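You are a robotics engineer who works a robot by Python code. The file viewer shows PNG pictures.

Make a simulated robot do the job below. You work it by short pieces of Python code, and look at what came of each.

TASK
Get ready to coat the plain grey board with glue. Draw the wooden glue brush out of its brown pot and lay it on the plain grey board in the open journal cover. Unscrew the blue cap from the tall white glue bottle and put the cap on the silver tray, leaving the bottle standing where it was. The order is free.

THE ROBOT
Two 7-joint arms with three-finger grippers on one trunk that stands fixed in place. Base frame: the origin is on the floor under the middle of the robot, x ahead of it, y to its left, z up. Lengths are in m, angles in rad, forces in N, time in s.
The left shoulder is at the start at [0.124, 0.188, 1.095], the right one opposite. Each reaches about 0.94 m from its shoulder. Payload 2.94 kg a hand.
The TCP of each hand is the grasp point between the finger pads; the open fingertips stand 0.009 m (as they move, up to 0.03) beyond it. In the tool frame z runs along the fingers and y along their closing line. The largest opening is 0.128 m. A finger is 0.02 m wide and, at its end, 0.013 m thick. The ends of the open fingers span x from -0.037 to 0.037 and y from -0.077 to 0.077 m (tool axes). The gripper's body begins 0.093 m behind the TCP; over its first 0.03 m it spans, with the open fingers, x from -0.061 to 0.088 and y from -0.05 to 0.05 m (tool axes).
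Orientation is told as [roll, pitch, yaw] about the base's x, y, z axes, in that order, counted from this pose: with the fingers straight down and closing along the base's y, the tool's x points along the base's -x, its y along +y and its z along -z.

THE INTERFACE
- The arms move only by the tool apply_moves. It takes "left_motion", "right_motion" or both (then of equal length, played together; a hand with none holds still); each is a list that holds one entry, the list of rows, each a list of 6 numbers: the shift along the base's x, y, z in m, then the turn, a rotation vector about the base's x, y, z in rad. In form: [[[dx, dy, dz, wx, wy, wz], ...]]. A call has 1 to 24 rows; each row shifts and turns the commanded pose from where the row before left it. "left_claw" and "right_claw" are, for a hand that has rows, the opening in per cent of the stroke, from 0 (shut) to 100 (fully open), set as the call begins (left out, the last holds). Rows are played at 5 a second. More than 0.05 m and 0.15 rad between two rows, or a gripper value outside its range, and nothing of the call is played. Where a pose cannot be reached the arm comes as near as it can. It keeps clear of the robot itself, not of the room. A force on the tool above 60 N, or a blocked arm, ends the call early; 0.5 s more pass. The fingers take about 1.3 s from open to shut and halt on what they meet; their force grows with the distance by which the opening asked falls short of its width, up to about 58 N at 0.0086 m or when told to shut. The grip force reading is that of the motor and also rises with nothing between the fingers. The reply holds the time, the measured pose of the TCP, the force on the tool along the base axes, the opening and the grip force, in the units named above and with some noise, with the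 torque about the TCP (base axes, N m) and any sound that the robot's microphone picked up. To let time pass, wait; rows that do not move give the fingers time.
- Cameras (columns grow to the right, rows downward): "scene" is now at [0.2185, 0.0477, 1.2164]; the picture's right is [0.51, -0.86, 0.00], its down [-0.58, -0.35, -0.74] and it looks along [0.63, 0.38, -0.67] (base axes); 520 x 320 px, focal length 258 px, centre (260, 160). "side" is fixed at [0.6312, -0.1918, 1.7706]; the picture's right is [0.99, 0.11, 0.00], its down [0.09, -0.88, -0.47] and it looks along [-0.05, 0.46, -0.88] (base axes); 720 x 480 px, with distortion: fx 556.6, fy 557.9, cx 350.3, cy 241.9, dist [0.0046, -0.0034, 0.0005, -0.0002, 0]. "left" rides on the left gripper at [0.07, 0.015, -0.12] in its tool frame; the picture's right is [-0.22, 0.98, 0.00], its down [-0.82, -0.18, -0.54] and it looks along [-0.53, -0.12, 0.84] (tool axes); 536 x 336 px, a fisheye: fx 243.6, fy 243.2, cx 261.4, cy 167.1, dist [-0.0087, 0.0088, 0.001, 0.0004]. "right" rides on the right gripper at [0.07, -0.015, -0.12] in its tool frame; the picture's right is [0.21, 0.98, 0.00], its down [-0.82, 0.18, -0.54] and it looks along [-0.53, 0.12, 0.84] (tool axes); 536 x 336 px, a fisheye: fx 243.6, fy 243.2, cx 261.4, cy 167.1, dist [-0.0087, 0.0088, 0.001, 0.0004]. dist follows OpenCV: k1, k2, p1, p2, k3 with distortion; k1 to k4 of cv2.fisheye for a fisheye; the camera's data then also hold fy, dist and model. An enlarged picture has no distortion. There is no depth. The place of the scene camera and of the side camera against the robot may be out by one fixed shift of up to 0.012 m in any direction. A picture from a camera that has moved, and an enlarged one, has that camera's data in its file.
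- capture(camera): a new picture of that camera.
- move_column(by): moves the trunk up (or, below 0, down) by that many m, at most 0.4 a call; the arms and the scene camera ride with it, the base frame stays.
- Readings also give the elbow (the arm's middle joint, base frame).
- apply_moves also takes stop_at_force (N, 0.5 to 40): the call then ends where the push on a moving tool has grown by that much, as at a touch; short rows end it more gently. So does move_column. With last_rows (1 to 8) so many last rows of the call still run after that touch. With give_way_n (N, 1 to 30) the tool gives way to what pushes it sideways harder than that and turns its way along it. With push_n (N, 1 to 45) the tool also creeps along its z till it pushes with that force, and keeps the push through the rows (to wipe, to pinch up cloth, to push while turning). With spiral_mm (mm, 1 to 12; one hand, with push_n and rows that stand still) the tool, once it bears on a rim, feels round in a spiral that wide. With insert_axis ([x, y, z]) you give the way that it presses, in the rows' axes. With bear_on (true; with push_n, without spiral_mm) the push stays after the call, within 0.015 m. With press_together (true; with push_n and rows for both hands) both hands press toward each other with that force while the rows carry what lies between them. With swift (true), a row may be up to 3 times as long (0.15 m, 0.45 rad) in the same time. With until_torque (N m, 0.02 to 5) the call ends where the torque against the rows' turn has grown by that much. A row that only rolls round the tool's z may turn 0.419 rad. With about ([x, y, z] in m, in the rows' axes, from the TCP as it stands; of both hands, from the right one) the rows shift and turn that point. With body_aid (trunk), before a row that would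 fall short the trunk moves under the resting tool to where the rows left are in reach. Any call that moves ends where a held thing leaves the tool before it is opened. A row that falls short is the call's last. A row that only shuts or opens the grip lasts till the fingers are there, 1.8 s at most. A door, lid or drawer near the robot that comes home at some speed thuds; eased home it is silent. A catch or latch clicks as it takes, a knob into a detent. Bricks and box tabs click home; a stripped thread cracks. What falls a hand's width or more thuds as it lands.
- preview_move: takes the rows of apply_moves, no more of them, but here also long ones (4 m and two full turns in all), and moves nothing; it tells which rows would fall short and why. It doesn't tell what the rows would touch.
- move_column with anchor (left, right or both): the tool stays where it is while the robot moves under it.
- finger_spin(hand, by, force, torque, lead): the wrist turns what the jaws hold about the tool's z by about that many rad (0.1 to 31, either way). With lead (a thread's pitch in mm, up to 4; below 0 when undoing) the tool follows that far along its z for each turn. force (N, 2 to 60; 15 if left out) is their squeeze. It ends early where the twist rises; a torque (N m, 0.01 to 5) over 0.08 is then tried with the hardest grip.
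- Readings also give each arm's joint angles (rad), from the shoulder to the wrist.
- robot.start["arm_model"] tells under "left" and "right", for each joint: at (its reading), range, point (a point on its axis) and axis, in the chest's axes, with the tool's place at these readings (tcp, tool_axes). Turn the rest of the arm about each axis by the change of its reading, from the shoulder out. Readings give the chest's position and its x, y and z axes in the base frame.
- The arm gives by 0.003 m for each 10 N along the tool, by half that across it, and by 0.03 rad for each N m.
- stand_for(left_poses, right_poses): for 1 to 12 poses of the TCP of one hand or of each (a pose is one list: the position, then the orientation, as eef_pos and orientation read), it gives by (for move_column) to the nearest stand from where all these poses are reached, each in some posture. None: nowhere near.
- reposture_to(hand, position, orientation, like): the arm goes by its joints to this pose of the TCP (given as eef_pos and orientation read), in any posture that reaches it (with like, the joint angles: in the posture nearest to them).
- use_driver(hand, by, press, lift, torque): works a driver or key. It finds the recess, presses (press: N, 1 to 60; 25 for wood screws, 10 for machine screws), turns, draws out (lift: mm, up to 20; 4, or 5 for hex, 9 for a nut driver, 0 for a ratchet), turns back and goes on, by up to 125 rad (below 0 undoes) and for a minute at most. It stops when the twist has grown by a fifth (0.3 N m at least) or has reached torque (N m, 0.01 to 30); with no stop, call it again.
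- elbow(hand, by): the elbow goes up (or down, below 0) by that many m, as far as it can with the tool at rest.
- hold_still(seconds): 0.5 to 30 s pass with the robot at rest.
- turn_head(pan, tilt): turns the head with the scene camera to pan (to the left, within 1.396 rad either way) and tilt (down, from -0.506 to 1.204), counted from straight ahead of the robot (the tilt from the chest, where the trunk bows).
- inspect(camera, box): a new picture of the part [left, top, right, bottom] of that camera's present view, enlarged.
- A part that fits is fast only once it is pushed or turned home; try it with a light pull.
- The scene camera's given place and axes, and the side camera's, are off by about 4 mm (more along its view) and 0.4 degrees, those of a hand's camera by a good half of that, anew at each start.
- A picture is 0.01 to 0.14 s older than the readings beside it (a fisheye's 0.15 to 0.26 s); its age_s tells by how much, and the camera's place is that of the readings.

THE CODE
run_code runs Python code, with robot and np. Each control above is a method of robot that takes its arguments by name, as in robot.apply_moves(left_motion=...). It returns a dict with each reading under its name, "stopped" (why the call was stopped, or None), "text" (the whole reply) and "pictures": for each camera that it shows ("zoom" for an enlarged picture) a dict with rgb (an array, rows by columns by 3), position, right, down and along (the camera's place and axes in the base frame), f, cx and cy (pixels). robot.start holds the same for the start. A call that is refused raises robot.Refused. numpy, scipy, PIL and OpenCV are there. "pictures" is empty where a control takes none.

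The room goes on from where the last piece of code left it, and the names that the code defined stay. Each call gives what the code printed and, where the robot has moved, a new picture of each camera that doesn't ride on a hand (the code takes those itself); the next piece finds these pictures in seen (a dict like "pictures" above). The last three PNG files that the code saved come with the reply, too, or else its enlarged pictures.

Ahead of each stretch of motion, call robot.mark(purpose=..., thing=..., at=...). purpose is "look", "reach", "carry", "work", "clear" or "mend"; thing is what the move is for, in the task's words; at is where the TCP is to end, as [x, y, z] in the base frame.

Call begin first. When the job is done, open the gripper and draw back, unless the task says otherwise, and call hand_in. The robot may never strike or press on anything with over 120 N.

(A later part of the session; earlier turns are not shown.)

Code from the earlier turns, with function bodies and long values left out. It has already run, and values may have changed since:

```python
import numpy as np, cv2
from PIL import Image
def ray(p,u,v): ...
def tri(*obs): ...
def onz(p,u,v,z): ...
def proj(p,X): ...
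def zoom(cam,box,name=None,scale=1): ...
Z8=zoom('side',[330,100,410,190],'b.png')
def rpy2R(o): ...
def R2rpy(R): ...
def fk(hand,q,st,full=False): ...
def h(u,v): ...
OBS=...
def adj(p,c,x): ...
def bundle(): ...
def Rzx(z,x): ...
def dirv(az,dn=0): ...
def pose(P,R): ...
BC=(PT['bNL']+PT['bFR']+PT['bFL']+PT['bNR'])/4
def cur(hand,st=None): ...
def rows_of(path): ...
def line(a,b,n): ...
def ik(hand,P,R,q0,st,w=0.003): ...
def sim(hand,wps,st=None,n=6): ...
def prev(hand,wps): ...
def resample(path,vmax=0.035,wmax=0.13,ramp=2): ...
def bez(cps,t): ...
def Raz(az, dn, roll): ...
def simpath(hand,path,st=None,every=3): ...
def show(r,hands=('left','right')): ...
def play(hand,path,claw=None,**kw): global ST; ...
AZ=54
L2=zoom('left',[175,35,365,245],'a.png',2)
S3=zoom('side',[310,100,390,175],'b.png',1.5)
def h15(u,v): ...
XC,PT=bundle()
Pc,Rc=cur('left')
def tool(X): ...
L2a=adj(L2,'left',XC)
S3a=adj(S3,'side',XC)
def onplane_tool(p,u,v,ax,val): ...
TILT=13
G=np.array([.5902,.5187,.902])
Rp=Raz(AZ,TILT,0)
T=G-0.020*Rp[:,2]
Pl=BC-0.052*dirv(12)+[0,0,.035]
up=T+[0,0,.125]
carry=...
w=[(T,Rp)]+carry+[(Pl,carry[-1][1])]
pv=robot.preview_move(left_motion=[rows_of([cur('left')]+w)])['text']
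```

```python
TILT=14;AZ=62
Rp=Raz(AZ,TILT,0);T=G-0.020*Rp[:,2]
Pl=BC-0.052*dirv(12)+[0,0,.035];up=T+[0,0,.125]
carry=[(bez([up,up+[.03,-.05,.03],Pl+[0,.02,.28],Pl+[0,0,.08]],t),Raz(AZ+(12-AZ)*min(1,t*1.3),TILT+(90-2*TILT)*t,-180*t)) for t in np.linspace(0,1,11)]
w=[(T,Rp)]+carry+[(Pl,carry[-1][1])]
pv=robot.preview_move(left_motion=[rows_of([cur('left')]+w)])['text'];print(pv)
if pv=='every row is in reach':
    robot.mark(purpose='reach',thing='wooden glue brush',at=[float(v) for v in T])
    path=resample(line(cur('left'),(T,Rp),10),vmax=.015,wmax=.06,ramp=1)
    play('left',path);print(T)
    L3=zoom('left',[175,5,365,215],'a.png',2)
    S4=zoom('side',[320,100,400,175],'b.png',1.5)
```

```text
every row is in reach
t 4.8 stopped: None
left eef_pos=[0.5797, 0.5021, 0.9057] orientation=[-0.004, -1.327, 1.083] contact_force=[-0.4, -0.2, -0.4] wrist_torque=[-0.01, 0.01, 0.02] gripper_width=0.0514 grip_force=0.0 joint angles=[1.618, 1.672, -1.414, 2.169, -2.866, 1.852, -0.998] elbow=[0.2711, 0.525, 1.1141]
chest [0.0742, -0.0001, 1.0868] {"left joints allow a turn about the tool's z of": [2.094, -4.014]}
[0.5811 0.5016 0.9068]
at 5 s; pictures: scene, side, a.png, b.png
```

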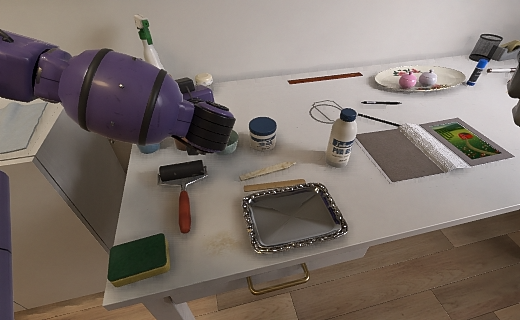

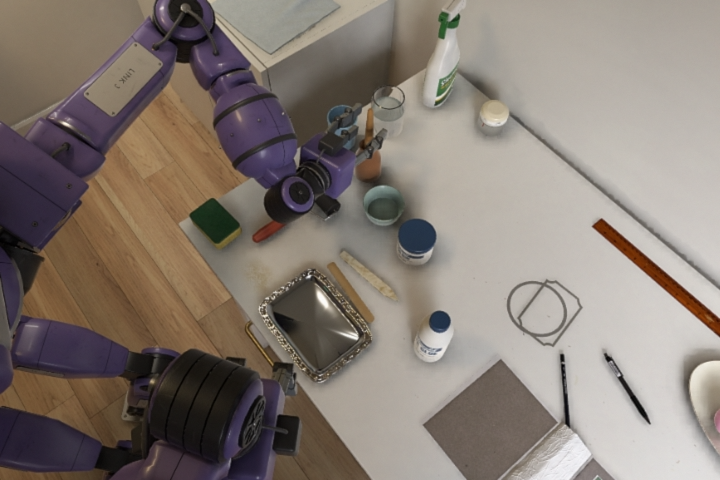

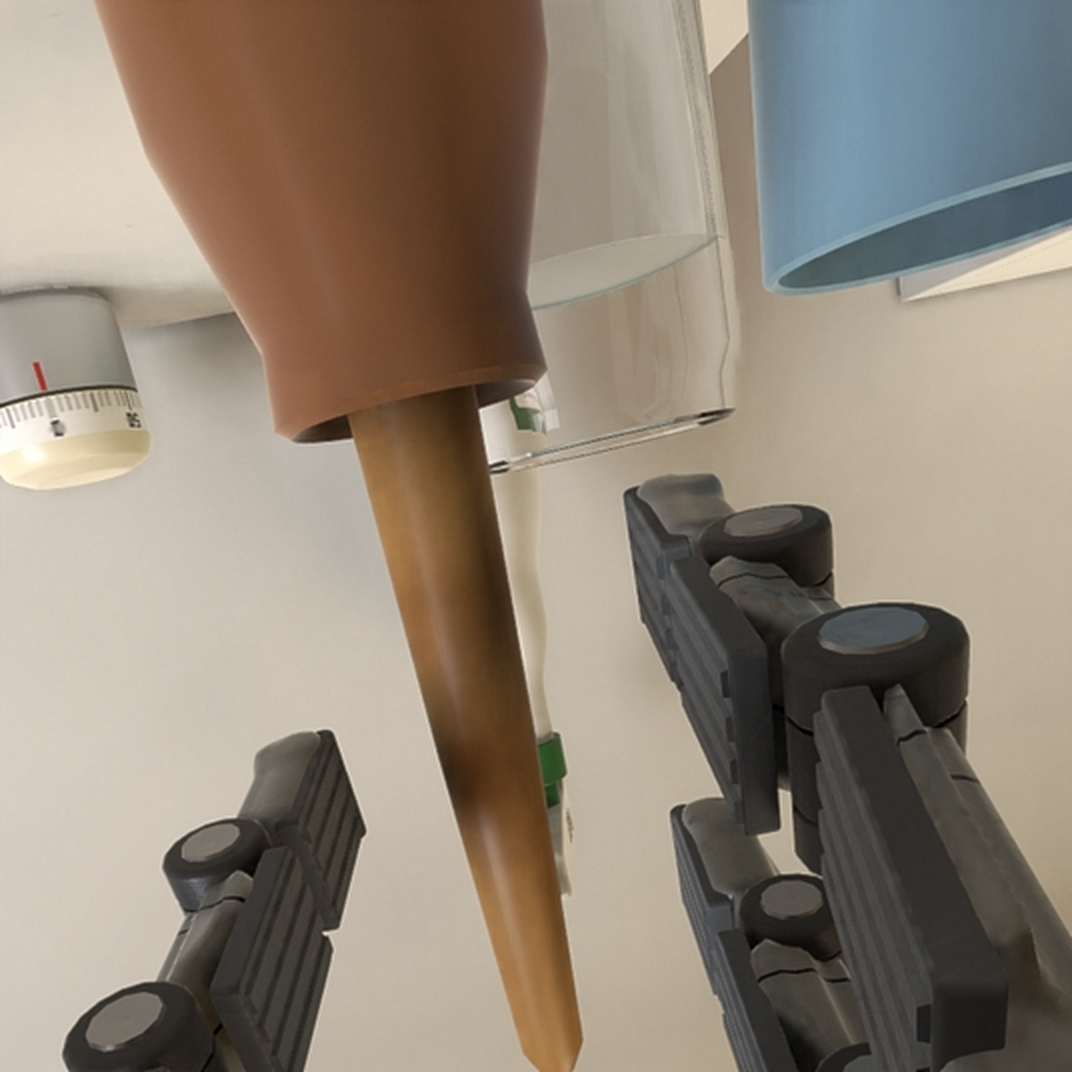

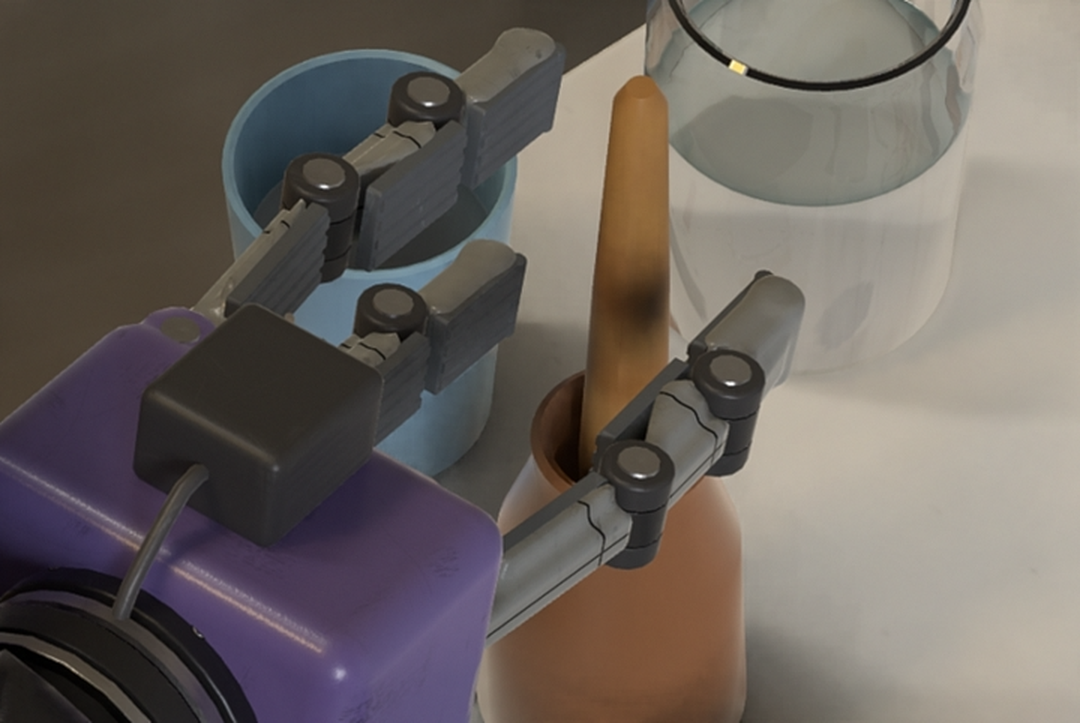

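```python
Pc,Rc=cur('left')
La=adj(L3,'left',XC);Sa=adj(S4,'side',XC)
for n,(a,b) in {'upper finger tip +x corner':((673,812),(551,129)),'lower finger tip +x':((625,496),(514,331)),'thumb tip -x':((365,833),(757,273)),'brush top':((558,1074),(641,80))}.items():
    X,e=tri((La,*h(*a)),(Sa,*h15(*b)));print(n,tool(X),e)
X,e=tri((La,*h(410,403)),(adj(Z8,'side',XC),353,243));print('pot',tool(X),e)
for (u1,v1,u2,v2,z) in ((357,447,481,420,.032),(404,625,513,601,.026),(454,804,547,783,.02),(502,980,571,965,.012)):
    a=onplane_tool(La,*h(u1,v1),2,z);b=onplane_tool(La,*h(u2,v2),2,z);print((a+b)/2,np.linalg.norm(a-b))
```

```text
upper finger tip +x corner [-0.0181  0.0254  0.0267] [0.0006, 0.0006]
lower finger tip +x [0.0346 0.0249 0.0263] [0.0007, 0.0007]
thumb tip -x [-0.0104 -0.0263  0.026 ] [0.0004, 0.0004]
brush top [-0.0551 -0.0016  0.0078] [0.0011, 0.0011]
pot [ 0.0519 -0.0022  0.0325] [0.0005, 0.0005]
[ 0.0481 -0.0024  0.032 ] 0.017981017333882174
[ 0.0236 -0.0024  0.026 ] 0.01669373019954253
[-0.0045 -0.0021  0.02  ] 0.015195252880196523
[-0.0349 -0.0025  0.012 ] 0.011935217558882173
at 5 s; pictures: none, as the robot has not moved
```

```python
ST=robot.apply_moves(left_motion=[[[0,0,0,0,0,0]]],left_claw=8)
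show(ST,('left',))
L4=zoom('left',[175,15,365,225],'a.png',2)
S5=zoom('side',[320,100,400,175],'b.png',1.5)
```

```text
t 6.2 stopped: None
left eef_pos=[0.5795, 0.5022, 0.906] orientation=[0.001, -1.327, 1.078] contact_force=[1.1, 0.7, 1.1] wrist_torque=[0.0, 0.02, 0.01] gripper_width=0.0151 grip_force=22.9 joint angles=[1.618, 1.672, -1.414, 2.169, -2.866, 1.852, -0.998] elbow=[0.2711, 0.525, 1.1141]
chest [0.0743, -0.0001, 1.0868] {'left_mean force': [0.09, 0.09, 0.27], 'right_mean force': [0.29, 0.05, 0.02], "left joints allow a turn about the tool's z of": [2.094, -4.014]}
at 6 s; pictures: scene, side, a.png, b.png
```

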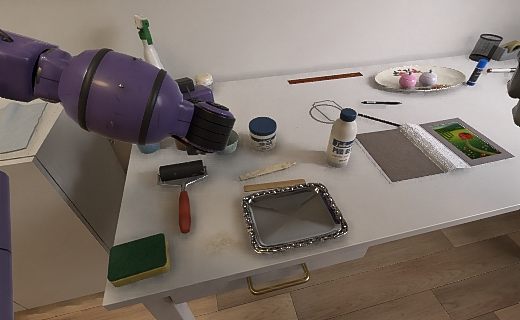

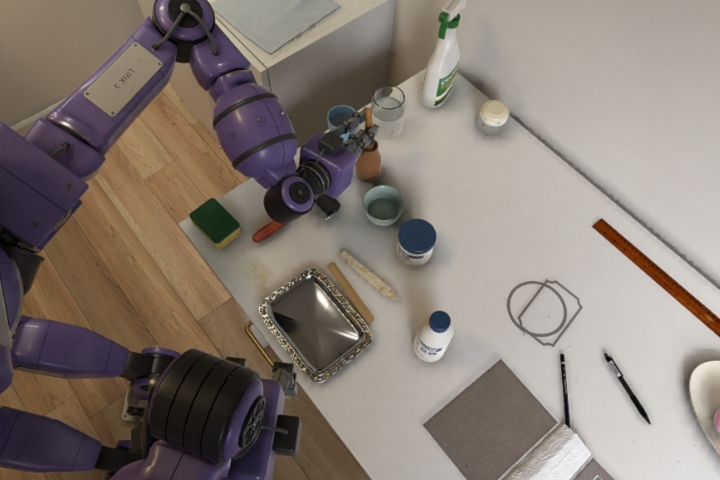

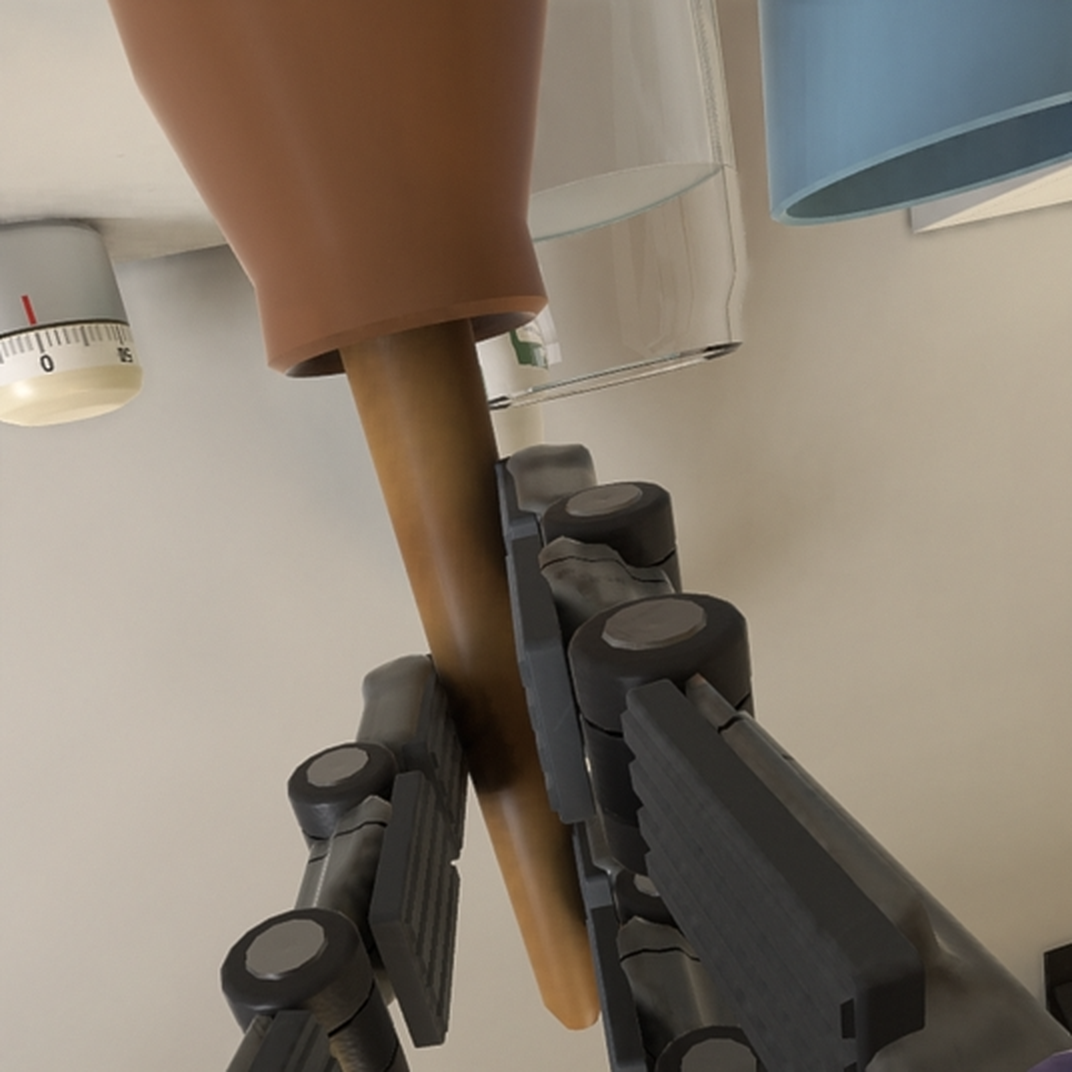

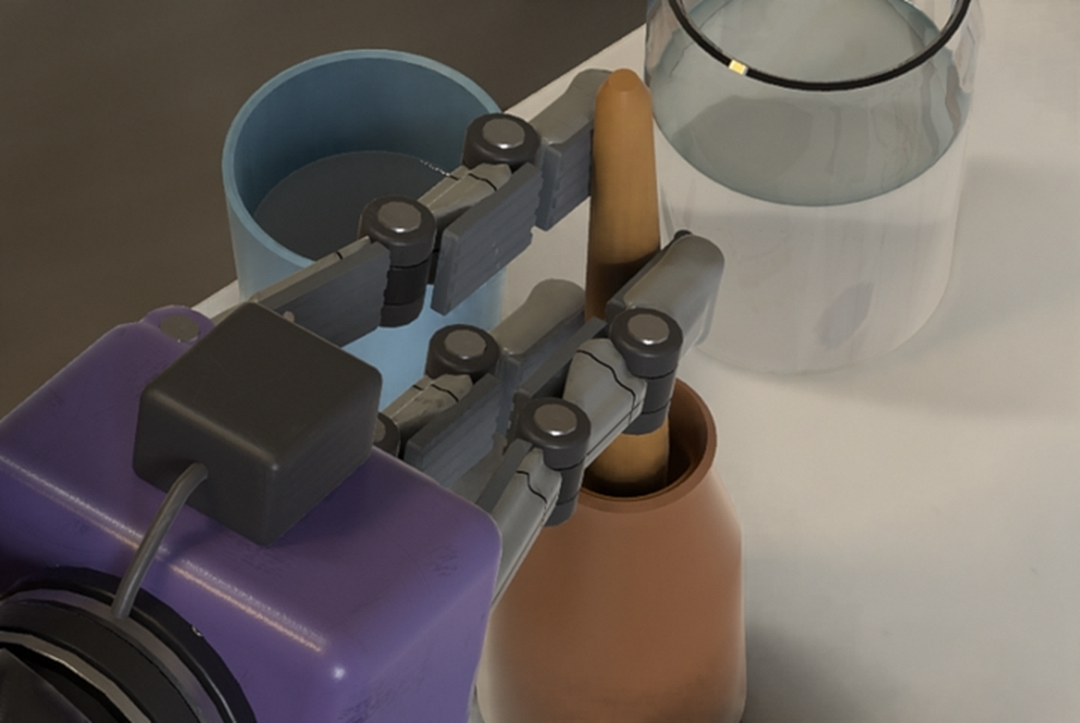

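```python
Pc,Rc=cur('left')
up=Pc+[0,0,.12]+0.004*Rc[:,1]
robot.mark(purpose='carry',thing='wooden glue brush',at=[float(v) for v in Pl])
path=resample(line((Pc,Rc),(up,Rc),10),vmax=.014,ramp=1)
print(robot.preview_move(left_motion=[rows_of(path)])['text'])
play('left',path)
PL3=robot.capture(camera='left')['pictures']['left']
Image.fromarray(PL3['rgb']).resize((1072,672),Image.LANCZOS).save('a.png')
S6=zoom('side',[310,50,430,190],'b.png',1.5)
R3=zoom('right',[440,140,536,260],'c.png',2)
```

```text
every row is in reach
t 8.5 stopped: None
left eef_pos=[0.5756, 0.5026, 1.0257] orientation=[0.001, -1.326, 1.078] contact_force=[-0.8, 0.8, -0.2] wrist_torque=[0.0, 0.03, 0.02] gripper_width=0.0151 grip_force=23.0 joint angles=[1.763, 1.815, -1.244, 2.243, -2.705, 1.871, -1.236] elbow=[0.2353, 0.531, 1.1609]
chest [0.0743, -0.0001, 1.0868] {"left joints allow a turn about the tool's z of": [1.745, -4.189]}
at 9 s; pictures: scene, side, a.png, b.png, c.png
```

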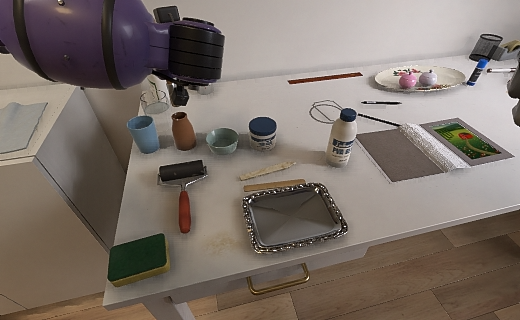

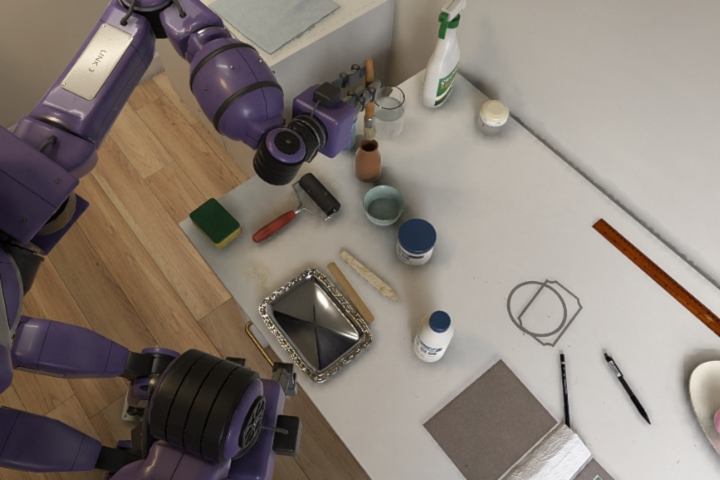

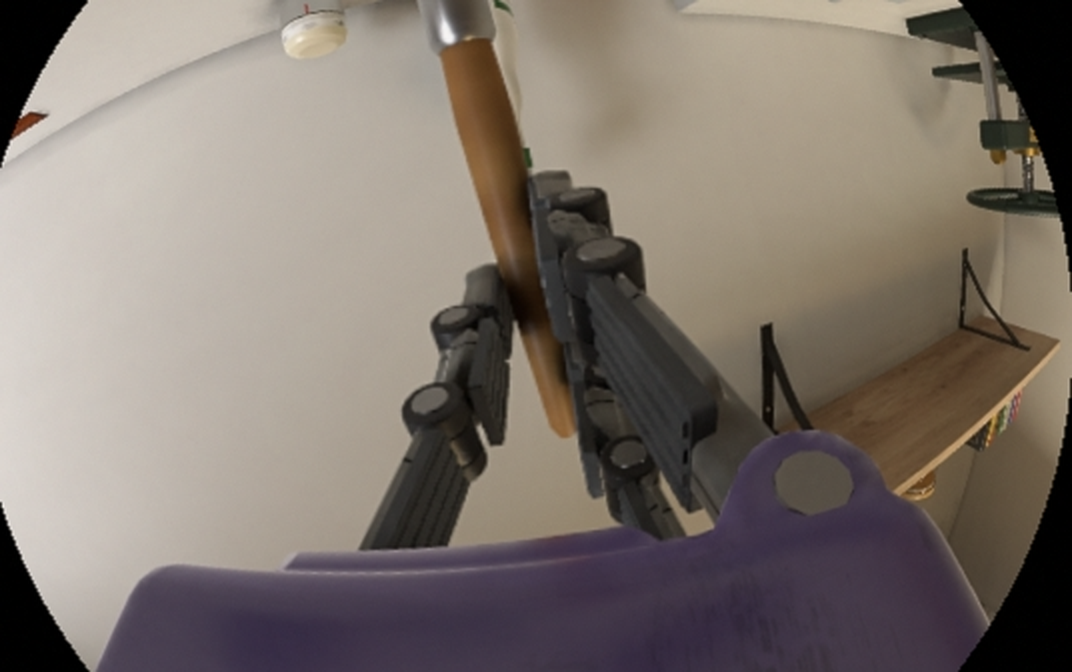

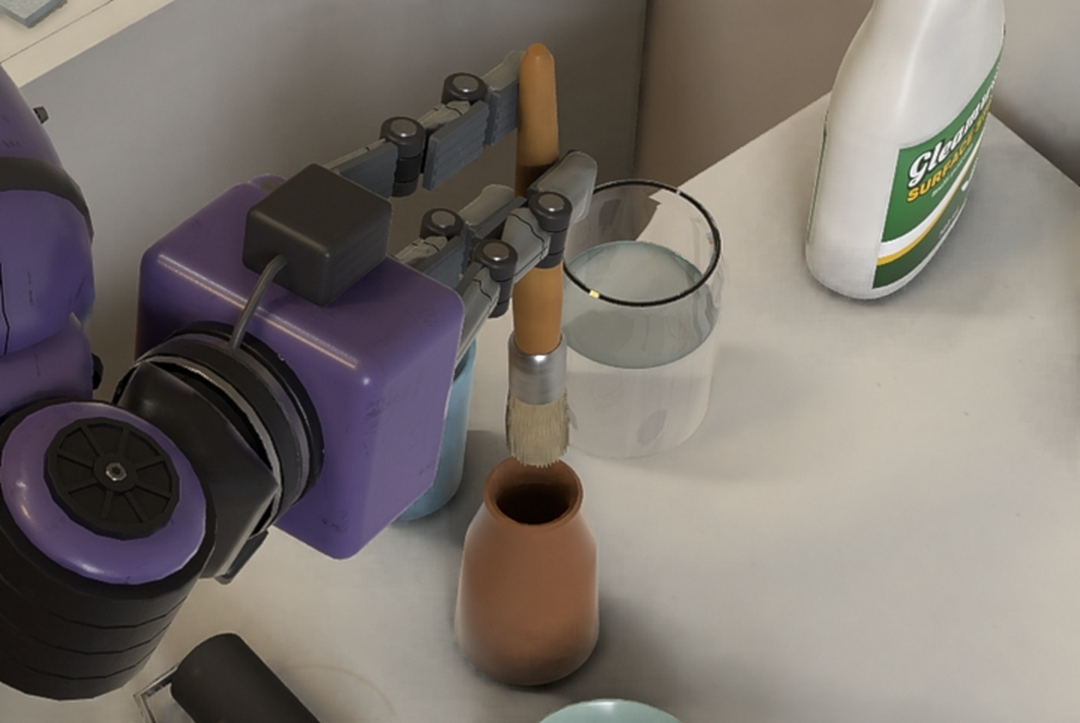

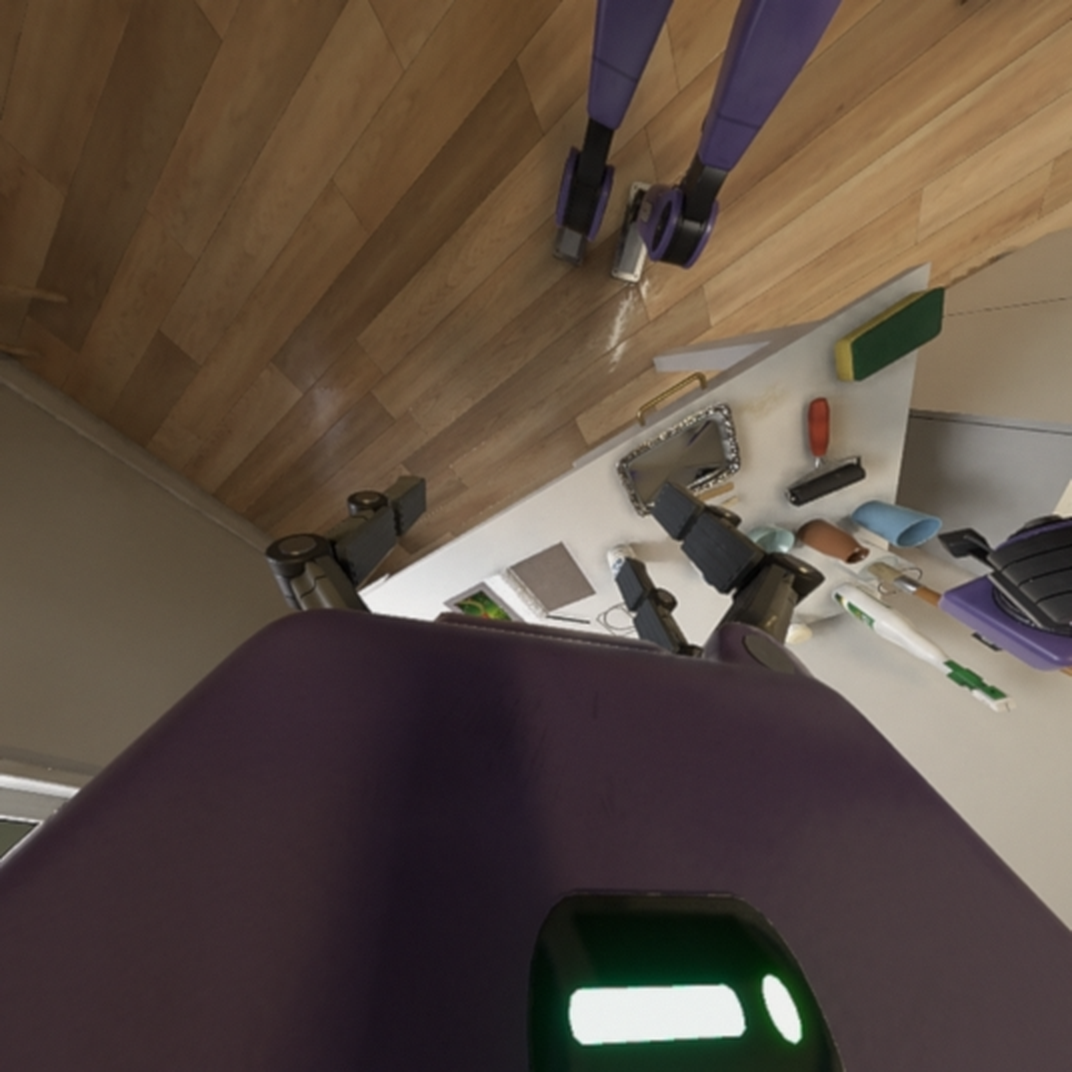

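```python
Pc,Rc=cur('left')
Sa=adj(S6,'side',XC)
X,e=tri((Sa,*h15(537,447)),(adj(R3,'right',XC),*h(873,567)));print('tip',X,tool(X),e)
X2,e=tri((Sa,*h15(539,47)),(adj(PL3,'left',XC),*h(567,436)));print('top',X2,tool(X2),e)
Btop=np.array([-.055,.002,.007]);Btip=np.array([.141,-.005,.055]);Bmid=(Btop+Btip)/2
BC=(PT['bNL']+PT['bFR']+PT['bFL']+PT['bNR'])/4
def box(x,y,z,n=5): return np.array([[a,b,c] for a in np.linspace(*x,n) for b in np.linspace(*y,n) for c in np.linspace(*z,n)])
HAND=np.vstack([box((-.061,.09),(-.052,.052),(-.2,-.09)),box((-.037,.037),(-.04,.04),(-.09,.03)),box((-.06,.06),(-.06,.06),(-.3,-.2))])
BR=np.linspace(Btop,Btip,15)
def cyl_d(X,c,r,top):
    dr=np.linalg.norm(X[:,:2]-c,axis=1)-r;dz=X[:,2]-top
    return np.where((dr>0)&(dz>0),np.hypot(dr,dz),np.maximum(dr,dz)).min()
OB=dict(bottle=([.742,.1366],.03,.9),jar=([.703,.333],.04,.825),pot=([.59,.519],.03,.848),bowl=([.632,.42],.045,.80))
Rl=Raz(13,90-TILT+2,-180)
print('brush dir',Rl@(Btip-Btop)/np.linalg.norm(Btip-Btop))
Pl=BC-Rl@Bmid;Pl[2]=BC[2]-(Rl@[-.037,0,.029])[2]+0.001
print('Pl',Pl,'ends',Pl+Rl@Btop,Pl+Rl@Btip)
hov=Pl+[0,0,.025]
carry=[(bez([Pc,Pc+[.03,-.05,.04],Pl+[0,.0,.32],hov],t),Raz(AZ+(13-AZ)*(1-(1-t)**1.6),TILT+(92-2*TILT)*min(1,t/.92),-180*min(1,t/.92))) for t in np.linspace(0,1,41)]
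carry[0]=(Pc,Rc)
path=resample(carry,vmax=.042,wmax=.145,ramp=1);print(len(path))
for n,o in OB.items():
    print(n,'hand',min(cyl_d(HAND@R.T+P,*o) for P,R in carry),'brush',min(cyl_d(BR@R.T+P,*o) for P,R in carry))
print(robot.preview_move(left_motion=[rows_of(path[::2]+[path[-1],(Pl,Rl)])])['text'])
simpath('left',path)
```

```text
tip [0.592  0.5172 0.8764] [ 0.1399 -0.0076  0.0562] [0.0013, 0.0013]
top [0.585  0.522  1.0772] [-0.0551  0.0009  0.0084] [0.0004, 0.0004]
brush dir [ 0.9655  0.2585 -0.0307]
Pl [ 0.8092 -0.0027  0.7884] ends [ 0.7587 -0.0164  0.7701] [0.9536 0.0358 0.7639]
24
bottle hand 0.02752391608518963 brush 0.056674345798238504
jar hand 0.16922368041151867 brush 0.09721866099695478
pot hand 0.13336076477407177 brush 0.02757273909100011
bowl hand 0.1625925885212701 brush 0.08689954663778691
every row is in reach
0 [0.576 0.503 1.026] q [ 1.77  1.81 -1.25  2.24 -2.7   1.87 -1.24] err 0.000 elb [0.23 0.53 1.16] wr [0.47 0.3  1.08]
3 [0.59  0.475 1.038] q [ 1.81  1.85 -1.18  2.26 -2.55  1.75 -0.98] err 0.000 elb [0.22 0.53 1.17] wr [0.46 0.3  1.12]
6 [0.62  0.413 1.05 ] q [ 1.89  1.76 -1.09  2.22 -2.36  1.71 -0.69] err 0.000 elb [0.25 0.52 1.17] wr [0.47 0.27 1.17]
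9 [0.66  0.326 1.054] q [ 1.98  1.54 -1.03  2.08 -2.2   1.75 -0.35] err 0.000 elb [0.32 0.49 1.15] wr [0.51 0.22 1.21]
12 [0.706 0.226 1.044] q [ 2.05  1.27 -1.02  1.86 -2.1   1.77  0.03] err 0.000 elb [0.4  0.43 1.14] wr [0.57 0.15 1.22]
15 [0.75  0.129 1.014] q [ 2.09  1.01 -1.04  1.57 -2.03  1.74  0.39] err 0.000 elb [0.45 0.35 1.13] wr [0.64 0.08 1.22]
18 [0.785 0.051 0.959] q [ 2.1   0.77 -1.06  1.23 -1.99  1.67  0.71] err 0.000 elb [0.48 0.27 1.1 ] wr [0.7  0.03 1.18]
21 [0.806 0.005 0.875] q [ 2.07  0.55 -1.07  0.85 -1.95  1.58  0.96] err 0.000 elb [0.49 0.19 1.07] wr [ 0.76 -0.01  1.11]
23 [ 0.809 -0.003  0.813] q [ 2.01  0.5  -1.11  0.79 -1.96  1.47  0.94] err 0.000 elb [0.49 0.18 1.04] wr [ 0.76 -0.01  1.05]
at 9 s; pictures: scene, side
```

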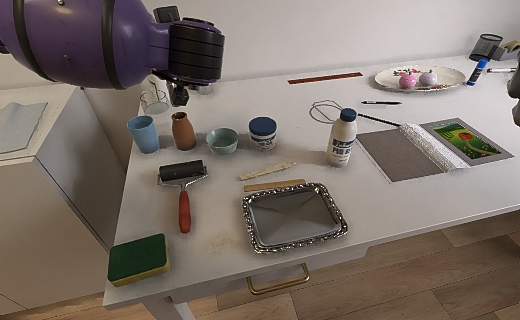

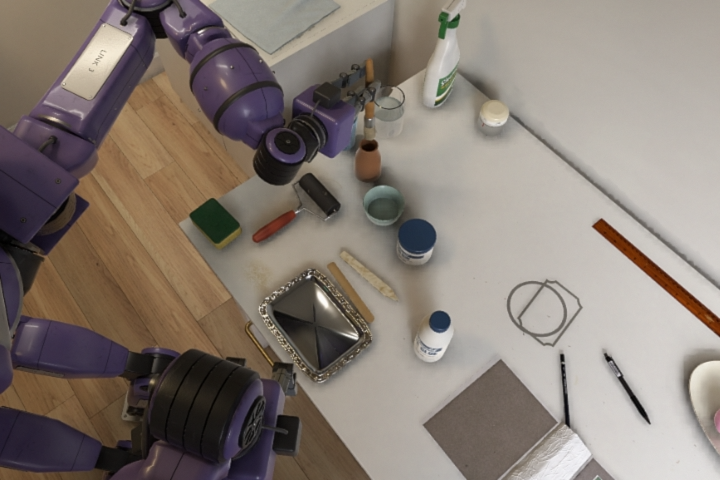

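```python
carry=[(bez([Pc,Pc+[.03,-.05,.04],Pl+[0,-.025,.36],hov],t),Raz(AZ+(13-AZ)*(1-(1-t)**1.6),TILT+(92-2*TILT)*min(1,t/.92),-180*min(1,t/.92))) for t in np.linspace(0,1,41)]
carry[0]=(Pc,Rc)
path=resample(carry,vmax=.045,wmax=.148,ramp=1);print(len(path))
dmin=min(cyl_d(np.vstack([HAND,BR])@R.T+P,*OB['bottle']) for P,R in carry);print(dmin)
pv=robot.preview_move(left_motion=[rows_of(path)])['text'];print(pv)
if pv=='every row is in reach' and dmin>.04:
    robot.mark(purpose='carry',thing='wooden glue brush',at=[float(v) for v in Pl])
    play('left',path);print(hov,R2rpy(Rl))
    PL4=robot.capture(camera='left')['pictures']['left']
    Image.fromarray(PL4['rgb']).resize((1072,672),Image.LANCZOS).save('a.png')
    C1=zoom('scene',[320,100,460,190],'b.png',2)
    R4=zoom('right',[215,155,335,255],'c.png',2)
```

```text
24
0.04448824269668858
every row is in reach
t 13.5 stopped: None
left eef_pos=[0.8091, -0.0032, 0.8133] orientation=[0.002, 0.212, -2.917] contact_force=[0.7, 0.5, -0.3] wrist_torque=[0.01, 0.05, -0.05] gripper_width=0.0151 grip_force=22.4 joint angles=[1.95, 0.466, -0.937, 0.805, -2.126, 1.539, 0.918] elbow=[0.4844, 0.1776, 1.0272]
chest [0.0744, -0.0001, 1.0869] {"left joints allow a turn about the tool's z of": [3.84, -2.269]}
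[ 0.8092 -0.0027  0.8134] [ 0.      0.2094 -2.9147]
at 13 s; pictures: scene, side, a.png, b.png, c.png
```

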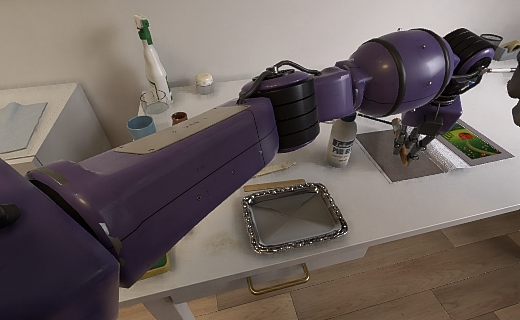

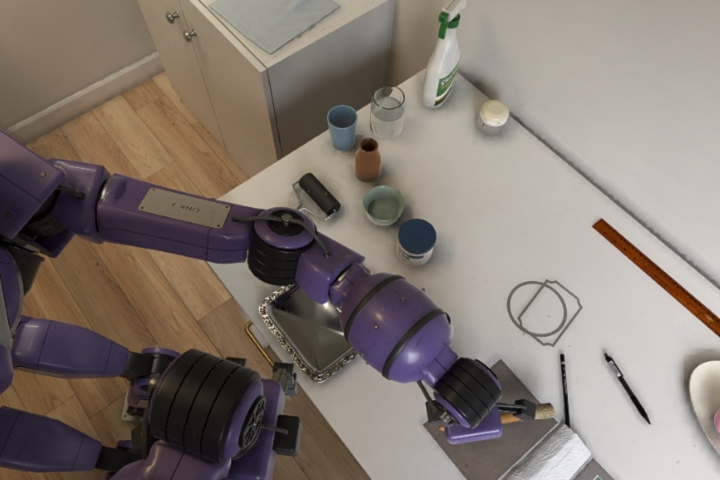

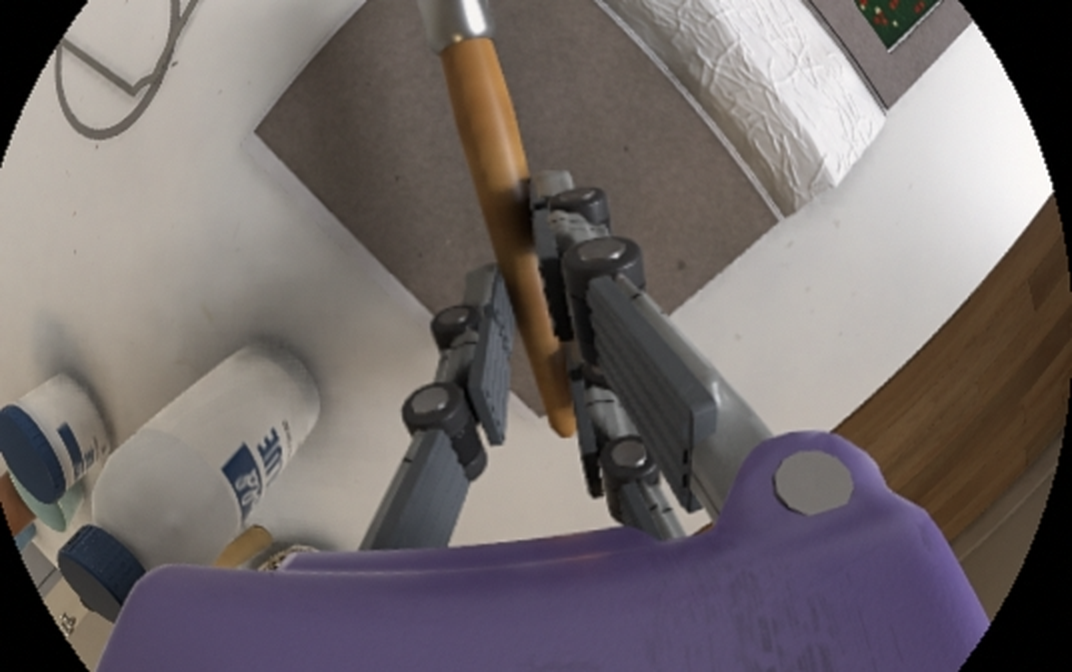

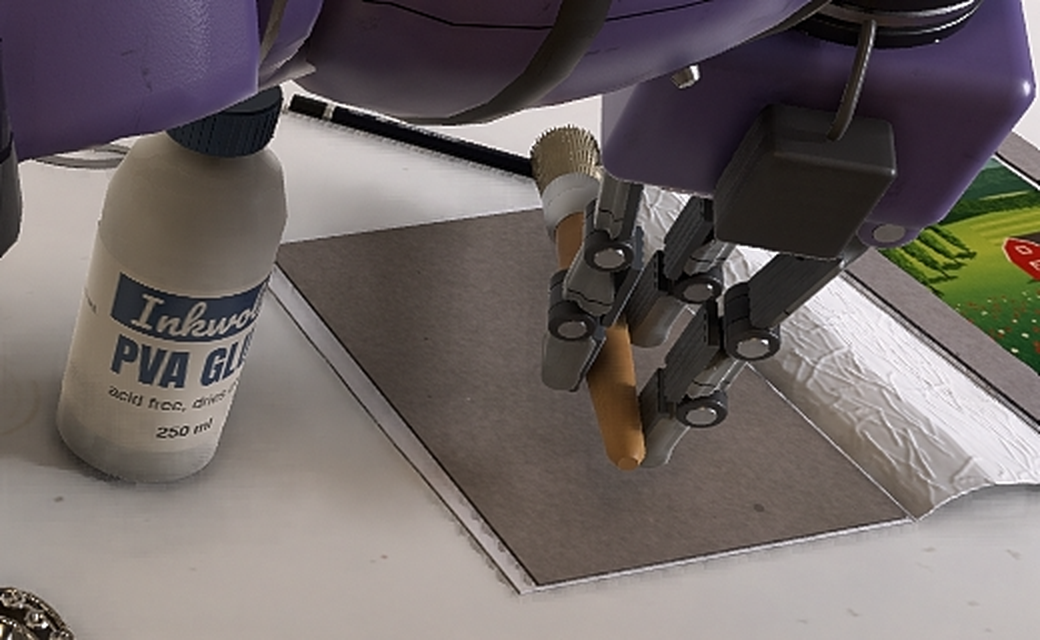

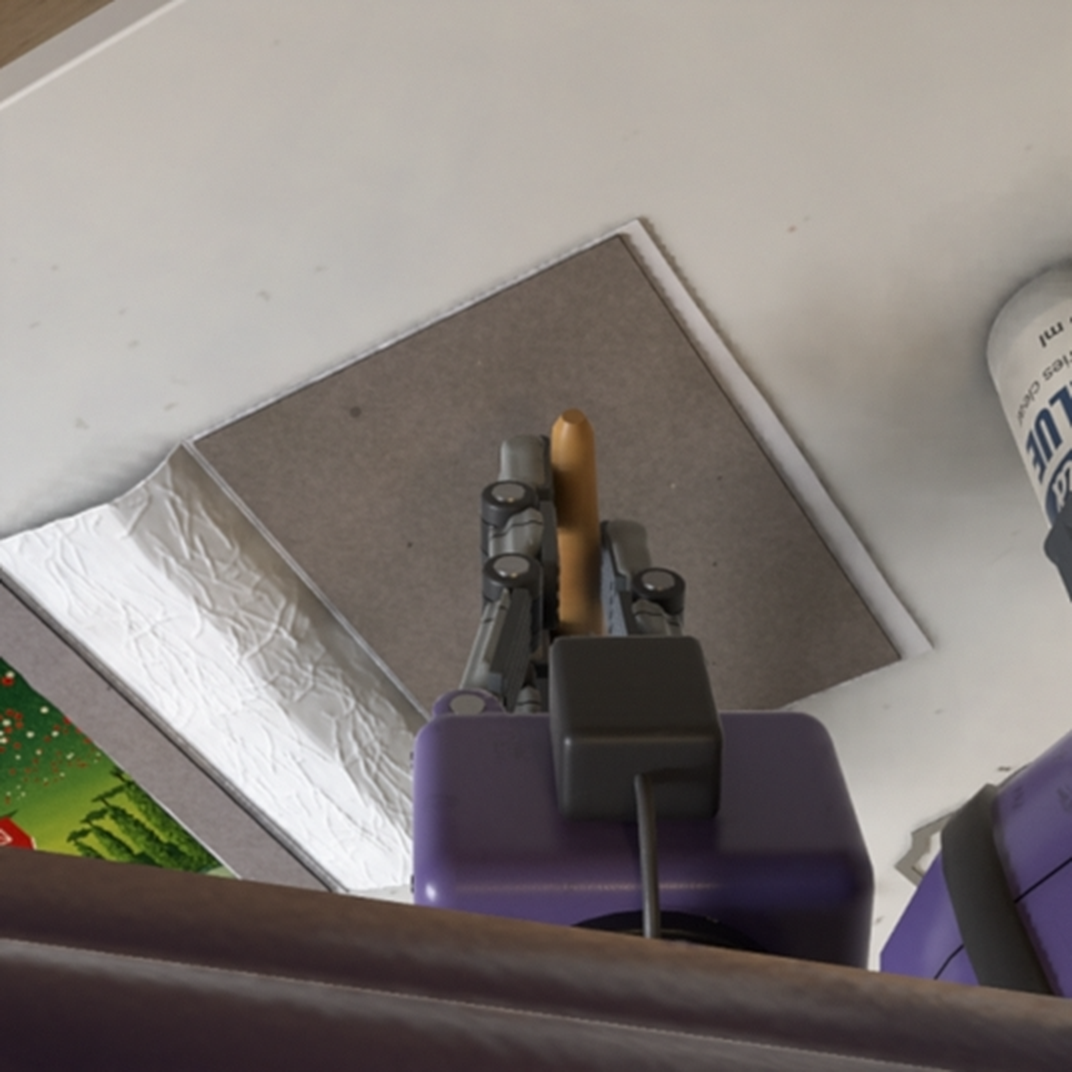

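```python
OBS['bFL'].append(('left',PL4,*h(255,131)))
OBS['spot1'].append(('left',PL4,*h(682,265)))
OBS['spot2'].append(('left',PL4,*h(626,148)))
OBS['spot3'].append(('left',PL4,*h(397,179)))
OBS['bNR'].append(('left',PL4,*h(779,221)))
OBS['bNL'].append(('left',PL4,*h(541,417)))
XC,PT=bundle()
BC=(PT['bNL']+PT['bFR']+PT['bFL']+PT['bNR'])/4
Pl=BC-Rl@Bmid;Pl[2]=BC[2]-(Rl@[-.037,0,.029])[2];print(BC,Pl)
Pc,Rc=cur('left')
d=Pl-Pc
if abs(d[2]+.025)<.006:
    rows=[[d[0]/2,d[1]/2,(d[2]+.004)/2,0,0,0]]*2+[[0,0,-.0015,0,0,0]]*6
    ST=robot.apply_moves(left_motion=[[[float(v) for v in r] for r in rows]],stop_at_force=2.5)
    show(ST,('left',))
    C2=zoom('scene',[360,115,460,185],'a.png',2)
    S7=zoom('side',[410,340,620,480],'b.png',1.5)
```

```text
cost 21.727060991583176 shift [-0.0048 -0.0015 -0.0046]
[[-0.0015  0.0023  0.0018 -0.0029 -0.0064  0.0012]
 [ 0.0007  0.0004 -0.0044  0.0004  0.0012 -0.0023]
 [-0.0028 -0.002  -0.0043  0.006  -0.0018  0.0024]
 [-0.0014  0.0003 -0.0007 -0.0003 -0.0016  0.0001]]
bNL [ 0.7389 -0.0078  0.7454] [0.0006 0.0005 0.0015]
bFR [0.9778 0.0222 0.7452] [0.0014 0.0007 0.0018]
bFL [0.8785 0.1264 0.7455] [0.0009 0.0008 0.0019]
bNR [ 0.8387 -0.1127  0.7452] [0.0009 0.0008 0.0017]
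spot1 [ 0.8158 -0.0673  0.7464] [0.0008 0.0007 0.0016]
spot2 [ 0.8642 -0.0402  0.7463] [0.0009 0.0006 0.0017]
spot3 [0.8506 0.0546 0.7476] [0.0008 0.0006 0.0019]
folder [0.6807 0.2208 0.7487] [0.0009 0.0006 0.0017]
cap [0.7431 0.1348 0.895 ] [0.001  0.0005 0.0014]
brush [0.5898 0.5176 0.9551] [0.0008 0.0012 0.0009]
pot [0.5899 0.5177 0.8446] [0.0011 0.0017 0.0011]
cup [0.5261 0.595  0.8343] [0.001  0.0024 0.0016]
[0.8585 0.007  0.7453] [ 0.8116 -0.0054  0.7814]
at 13 s; pictures: none, as the robot has not moved
```

```python
d=np.array([.8105,-.0048,.7915])-Pc
rows=[[d[0]/2,d[1]/2,d[2]/2,0,0,0]]*2+[[0,0,-.0018,0,0,0]]*8
robot.mark(purpose='carry',thing='wooden glue brush',at=[.8105,-.0048,.784])
ST=robot.apply_moves(left_motion=[[[float(v) for v in r] for r in rows]],stop_at_force=2.5)
show(ST,('left',))
C2=zoom('scene',[360,115,460,185],'a.png',2)
S7=zoom('side',[410,340,620,480],'b.png',1.5)
```

```text
t 15.7 stopped: stopped in row 6 (left hand): the force on the tool changed by as much as was asked; the commanded pose now lies on the row's line, as far along as the tool got
left eef_pos=[0.8116, -0.0036, 0.7881] orientation=[0.002, 0.21, -2.919] contact_force=[-1.0, 0.5, 0.4] wrist_torque=[-0.02, 0.0, -0.01] gripper_width=0.0106 grip_force=1.1 joint angles=[1.929, 0.445, -0.949, 0.761, -2.133, 1.492, 0.901] elbow=[0.4797, 0.1728, 1.0145]
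chest [0.0742, -0.0001, 1.0869] {"left joints allow a turn about the tool's z of": [3.84, -2.269], 'stopped in row 6 (left hand)': "the force on the tool changed by as much as was asked; the commanded pose now lies on the row's line, as far along as the tool got"}
at 16 s; pictures: scene, side, a.png, b.png
```

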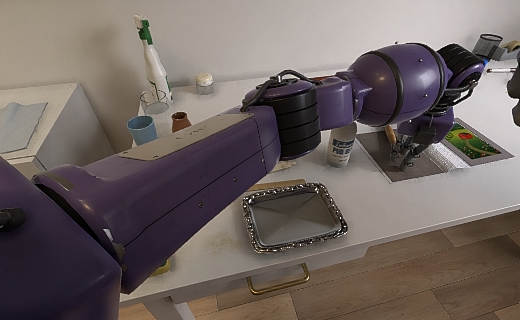

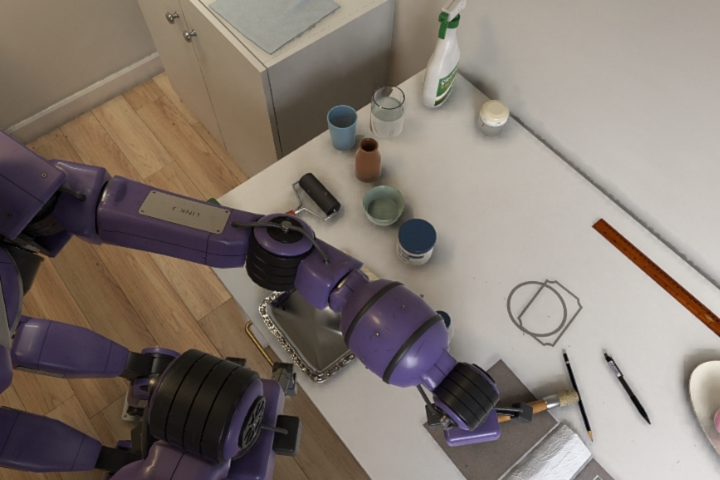

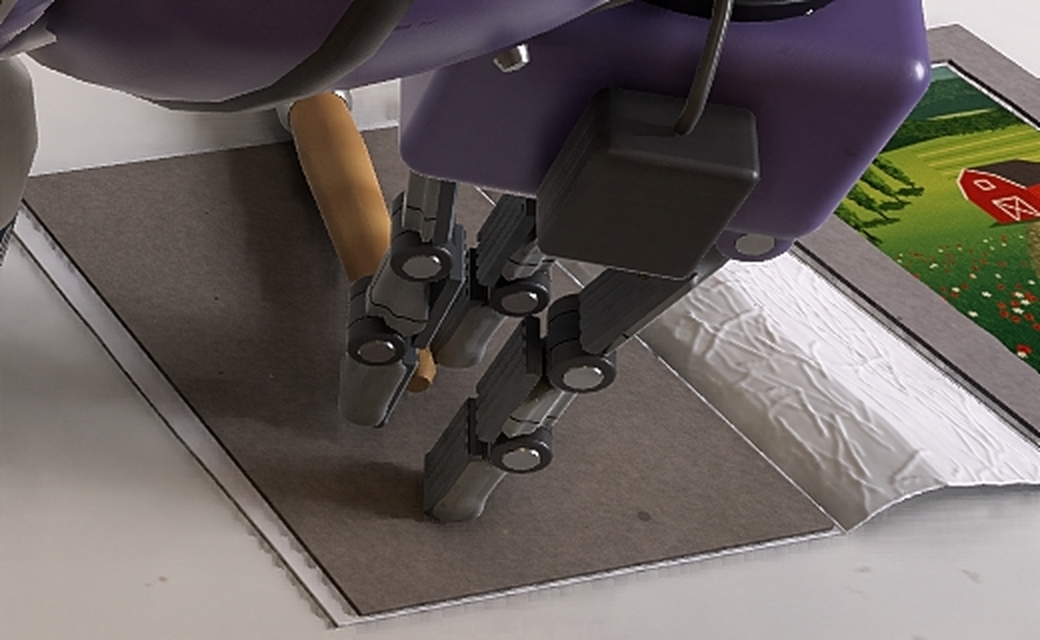

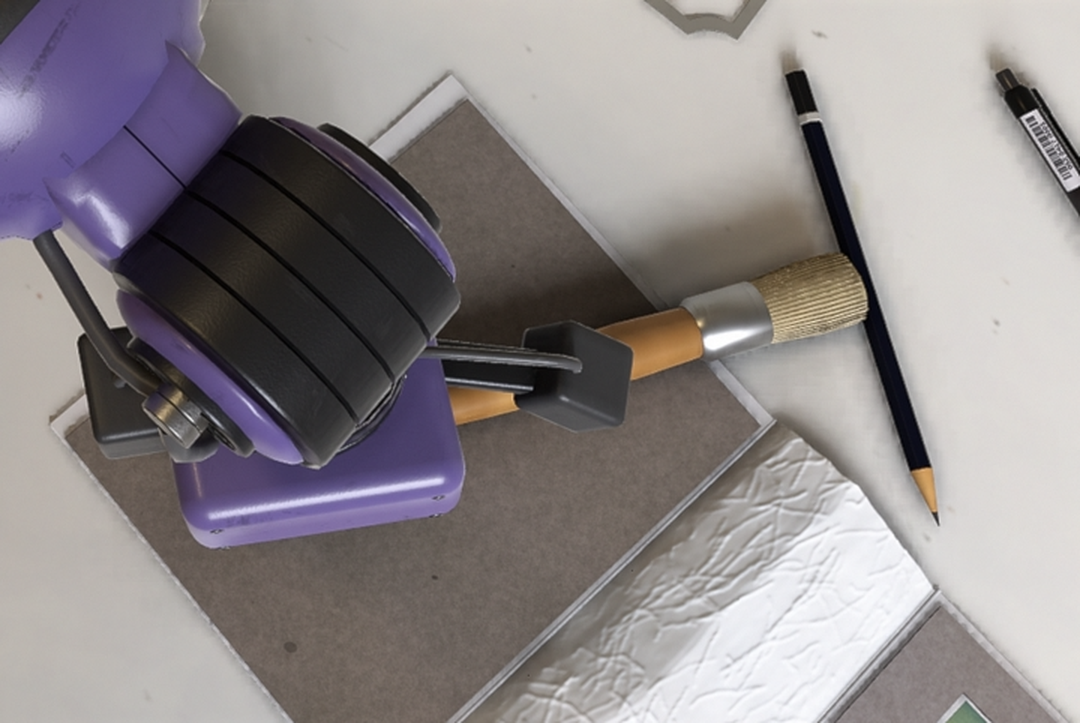

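```python
print(ST['text'])
PL5=robot.capture(camera='left')['pictures']['left']
Image.fromarray(PL5['rgb']).resize((1072,672),Image.LANCZOS).save('a.png')
L5=zoom('left',[170,10,350,200],'b.png',2)
R5=zoom('right',[245,175,305,235],'c.png',2)
```

```text
time_s: 15.7
left_eef_pos: [0.8116, -0.0036, 0.7881]
left_orientation: [0.002, 0.21, -2.919]
left_contact_force: [-1.0, 0.5, 0.4]
left_wrist_torque: [-0.02, 0.0, -0.01]
left_gripper_width: 0.0106
left_grip_force: 1.1
left_joint angles: [1.929, 0.445, -0.949, 0.761, -2.133, 1.492, 0.901]
left_elbow: [0.4797, 0.1728, 1.0145]
right_eef_pos: [0.5104, -0.1165, 1.0983]
right_orientation: [-0.001, 0.001, -0.001]
right_contact_force: [0.3, 0.5, -0.1]
right_wrist_torque: [0.05, -0.02, -0.01]
right_gripper_width: 0.1281
right_grip_force: 0.0
right_joint angles: [2.217, 1.206, -0.873, 1.894, -1.173, 2.011, -1.815]
right_elbow: [0.4071, -0.3987, 1.1821]
left joints allow a turn about the tool's z of: [3.84, -2.269]
trunk travel left (down, up): [-0.289, 0.258]
chest position: [0.0742, -0.0001, 1.0869]
chest axes: [[0.8184, 0.0, -0.5746], [0.0, 1.0, 0.0], [0.5746, 0.0, 0.8184]]
head pan, tilt: [0.536, 0.74]
stopped in row 6 (left hand): the force on the tool changed by as much as was asked; the commanded pose now lies on the row's line, as far along as the tool got
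at 16 s; pictures: a.png, b.png, c.png
```

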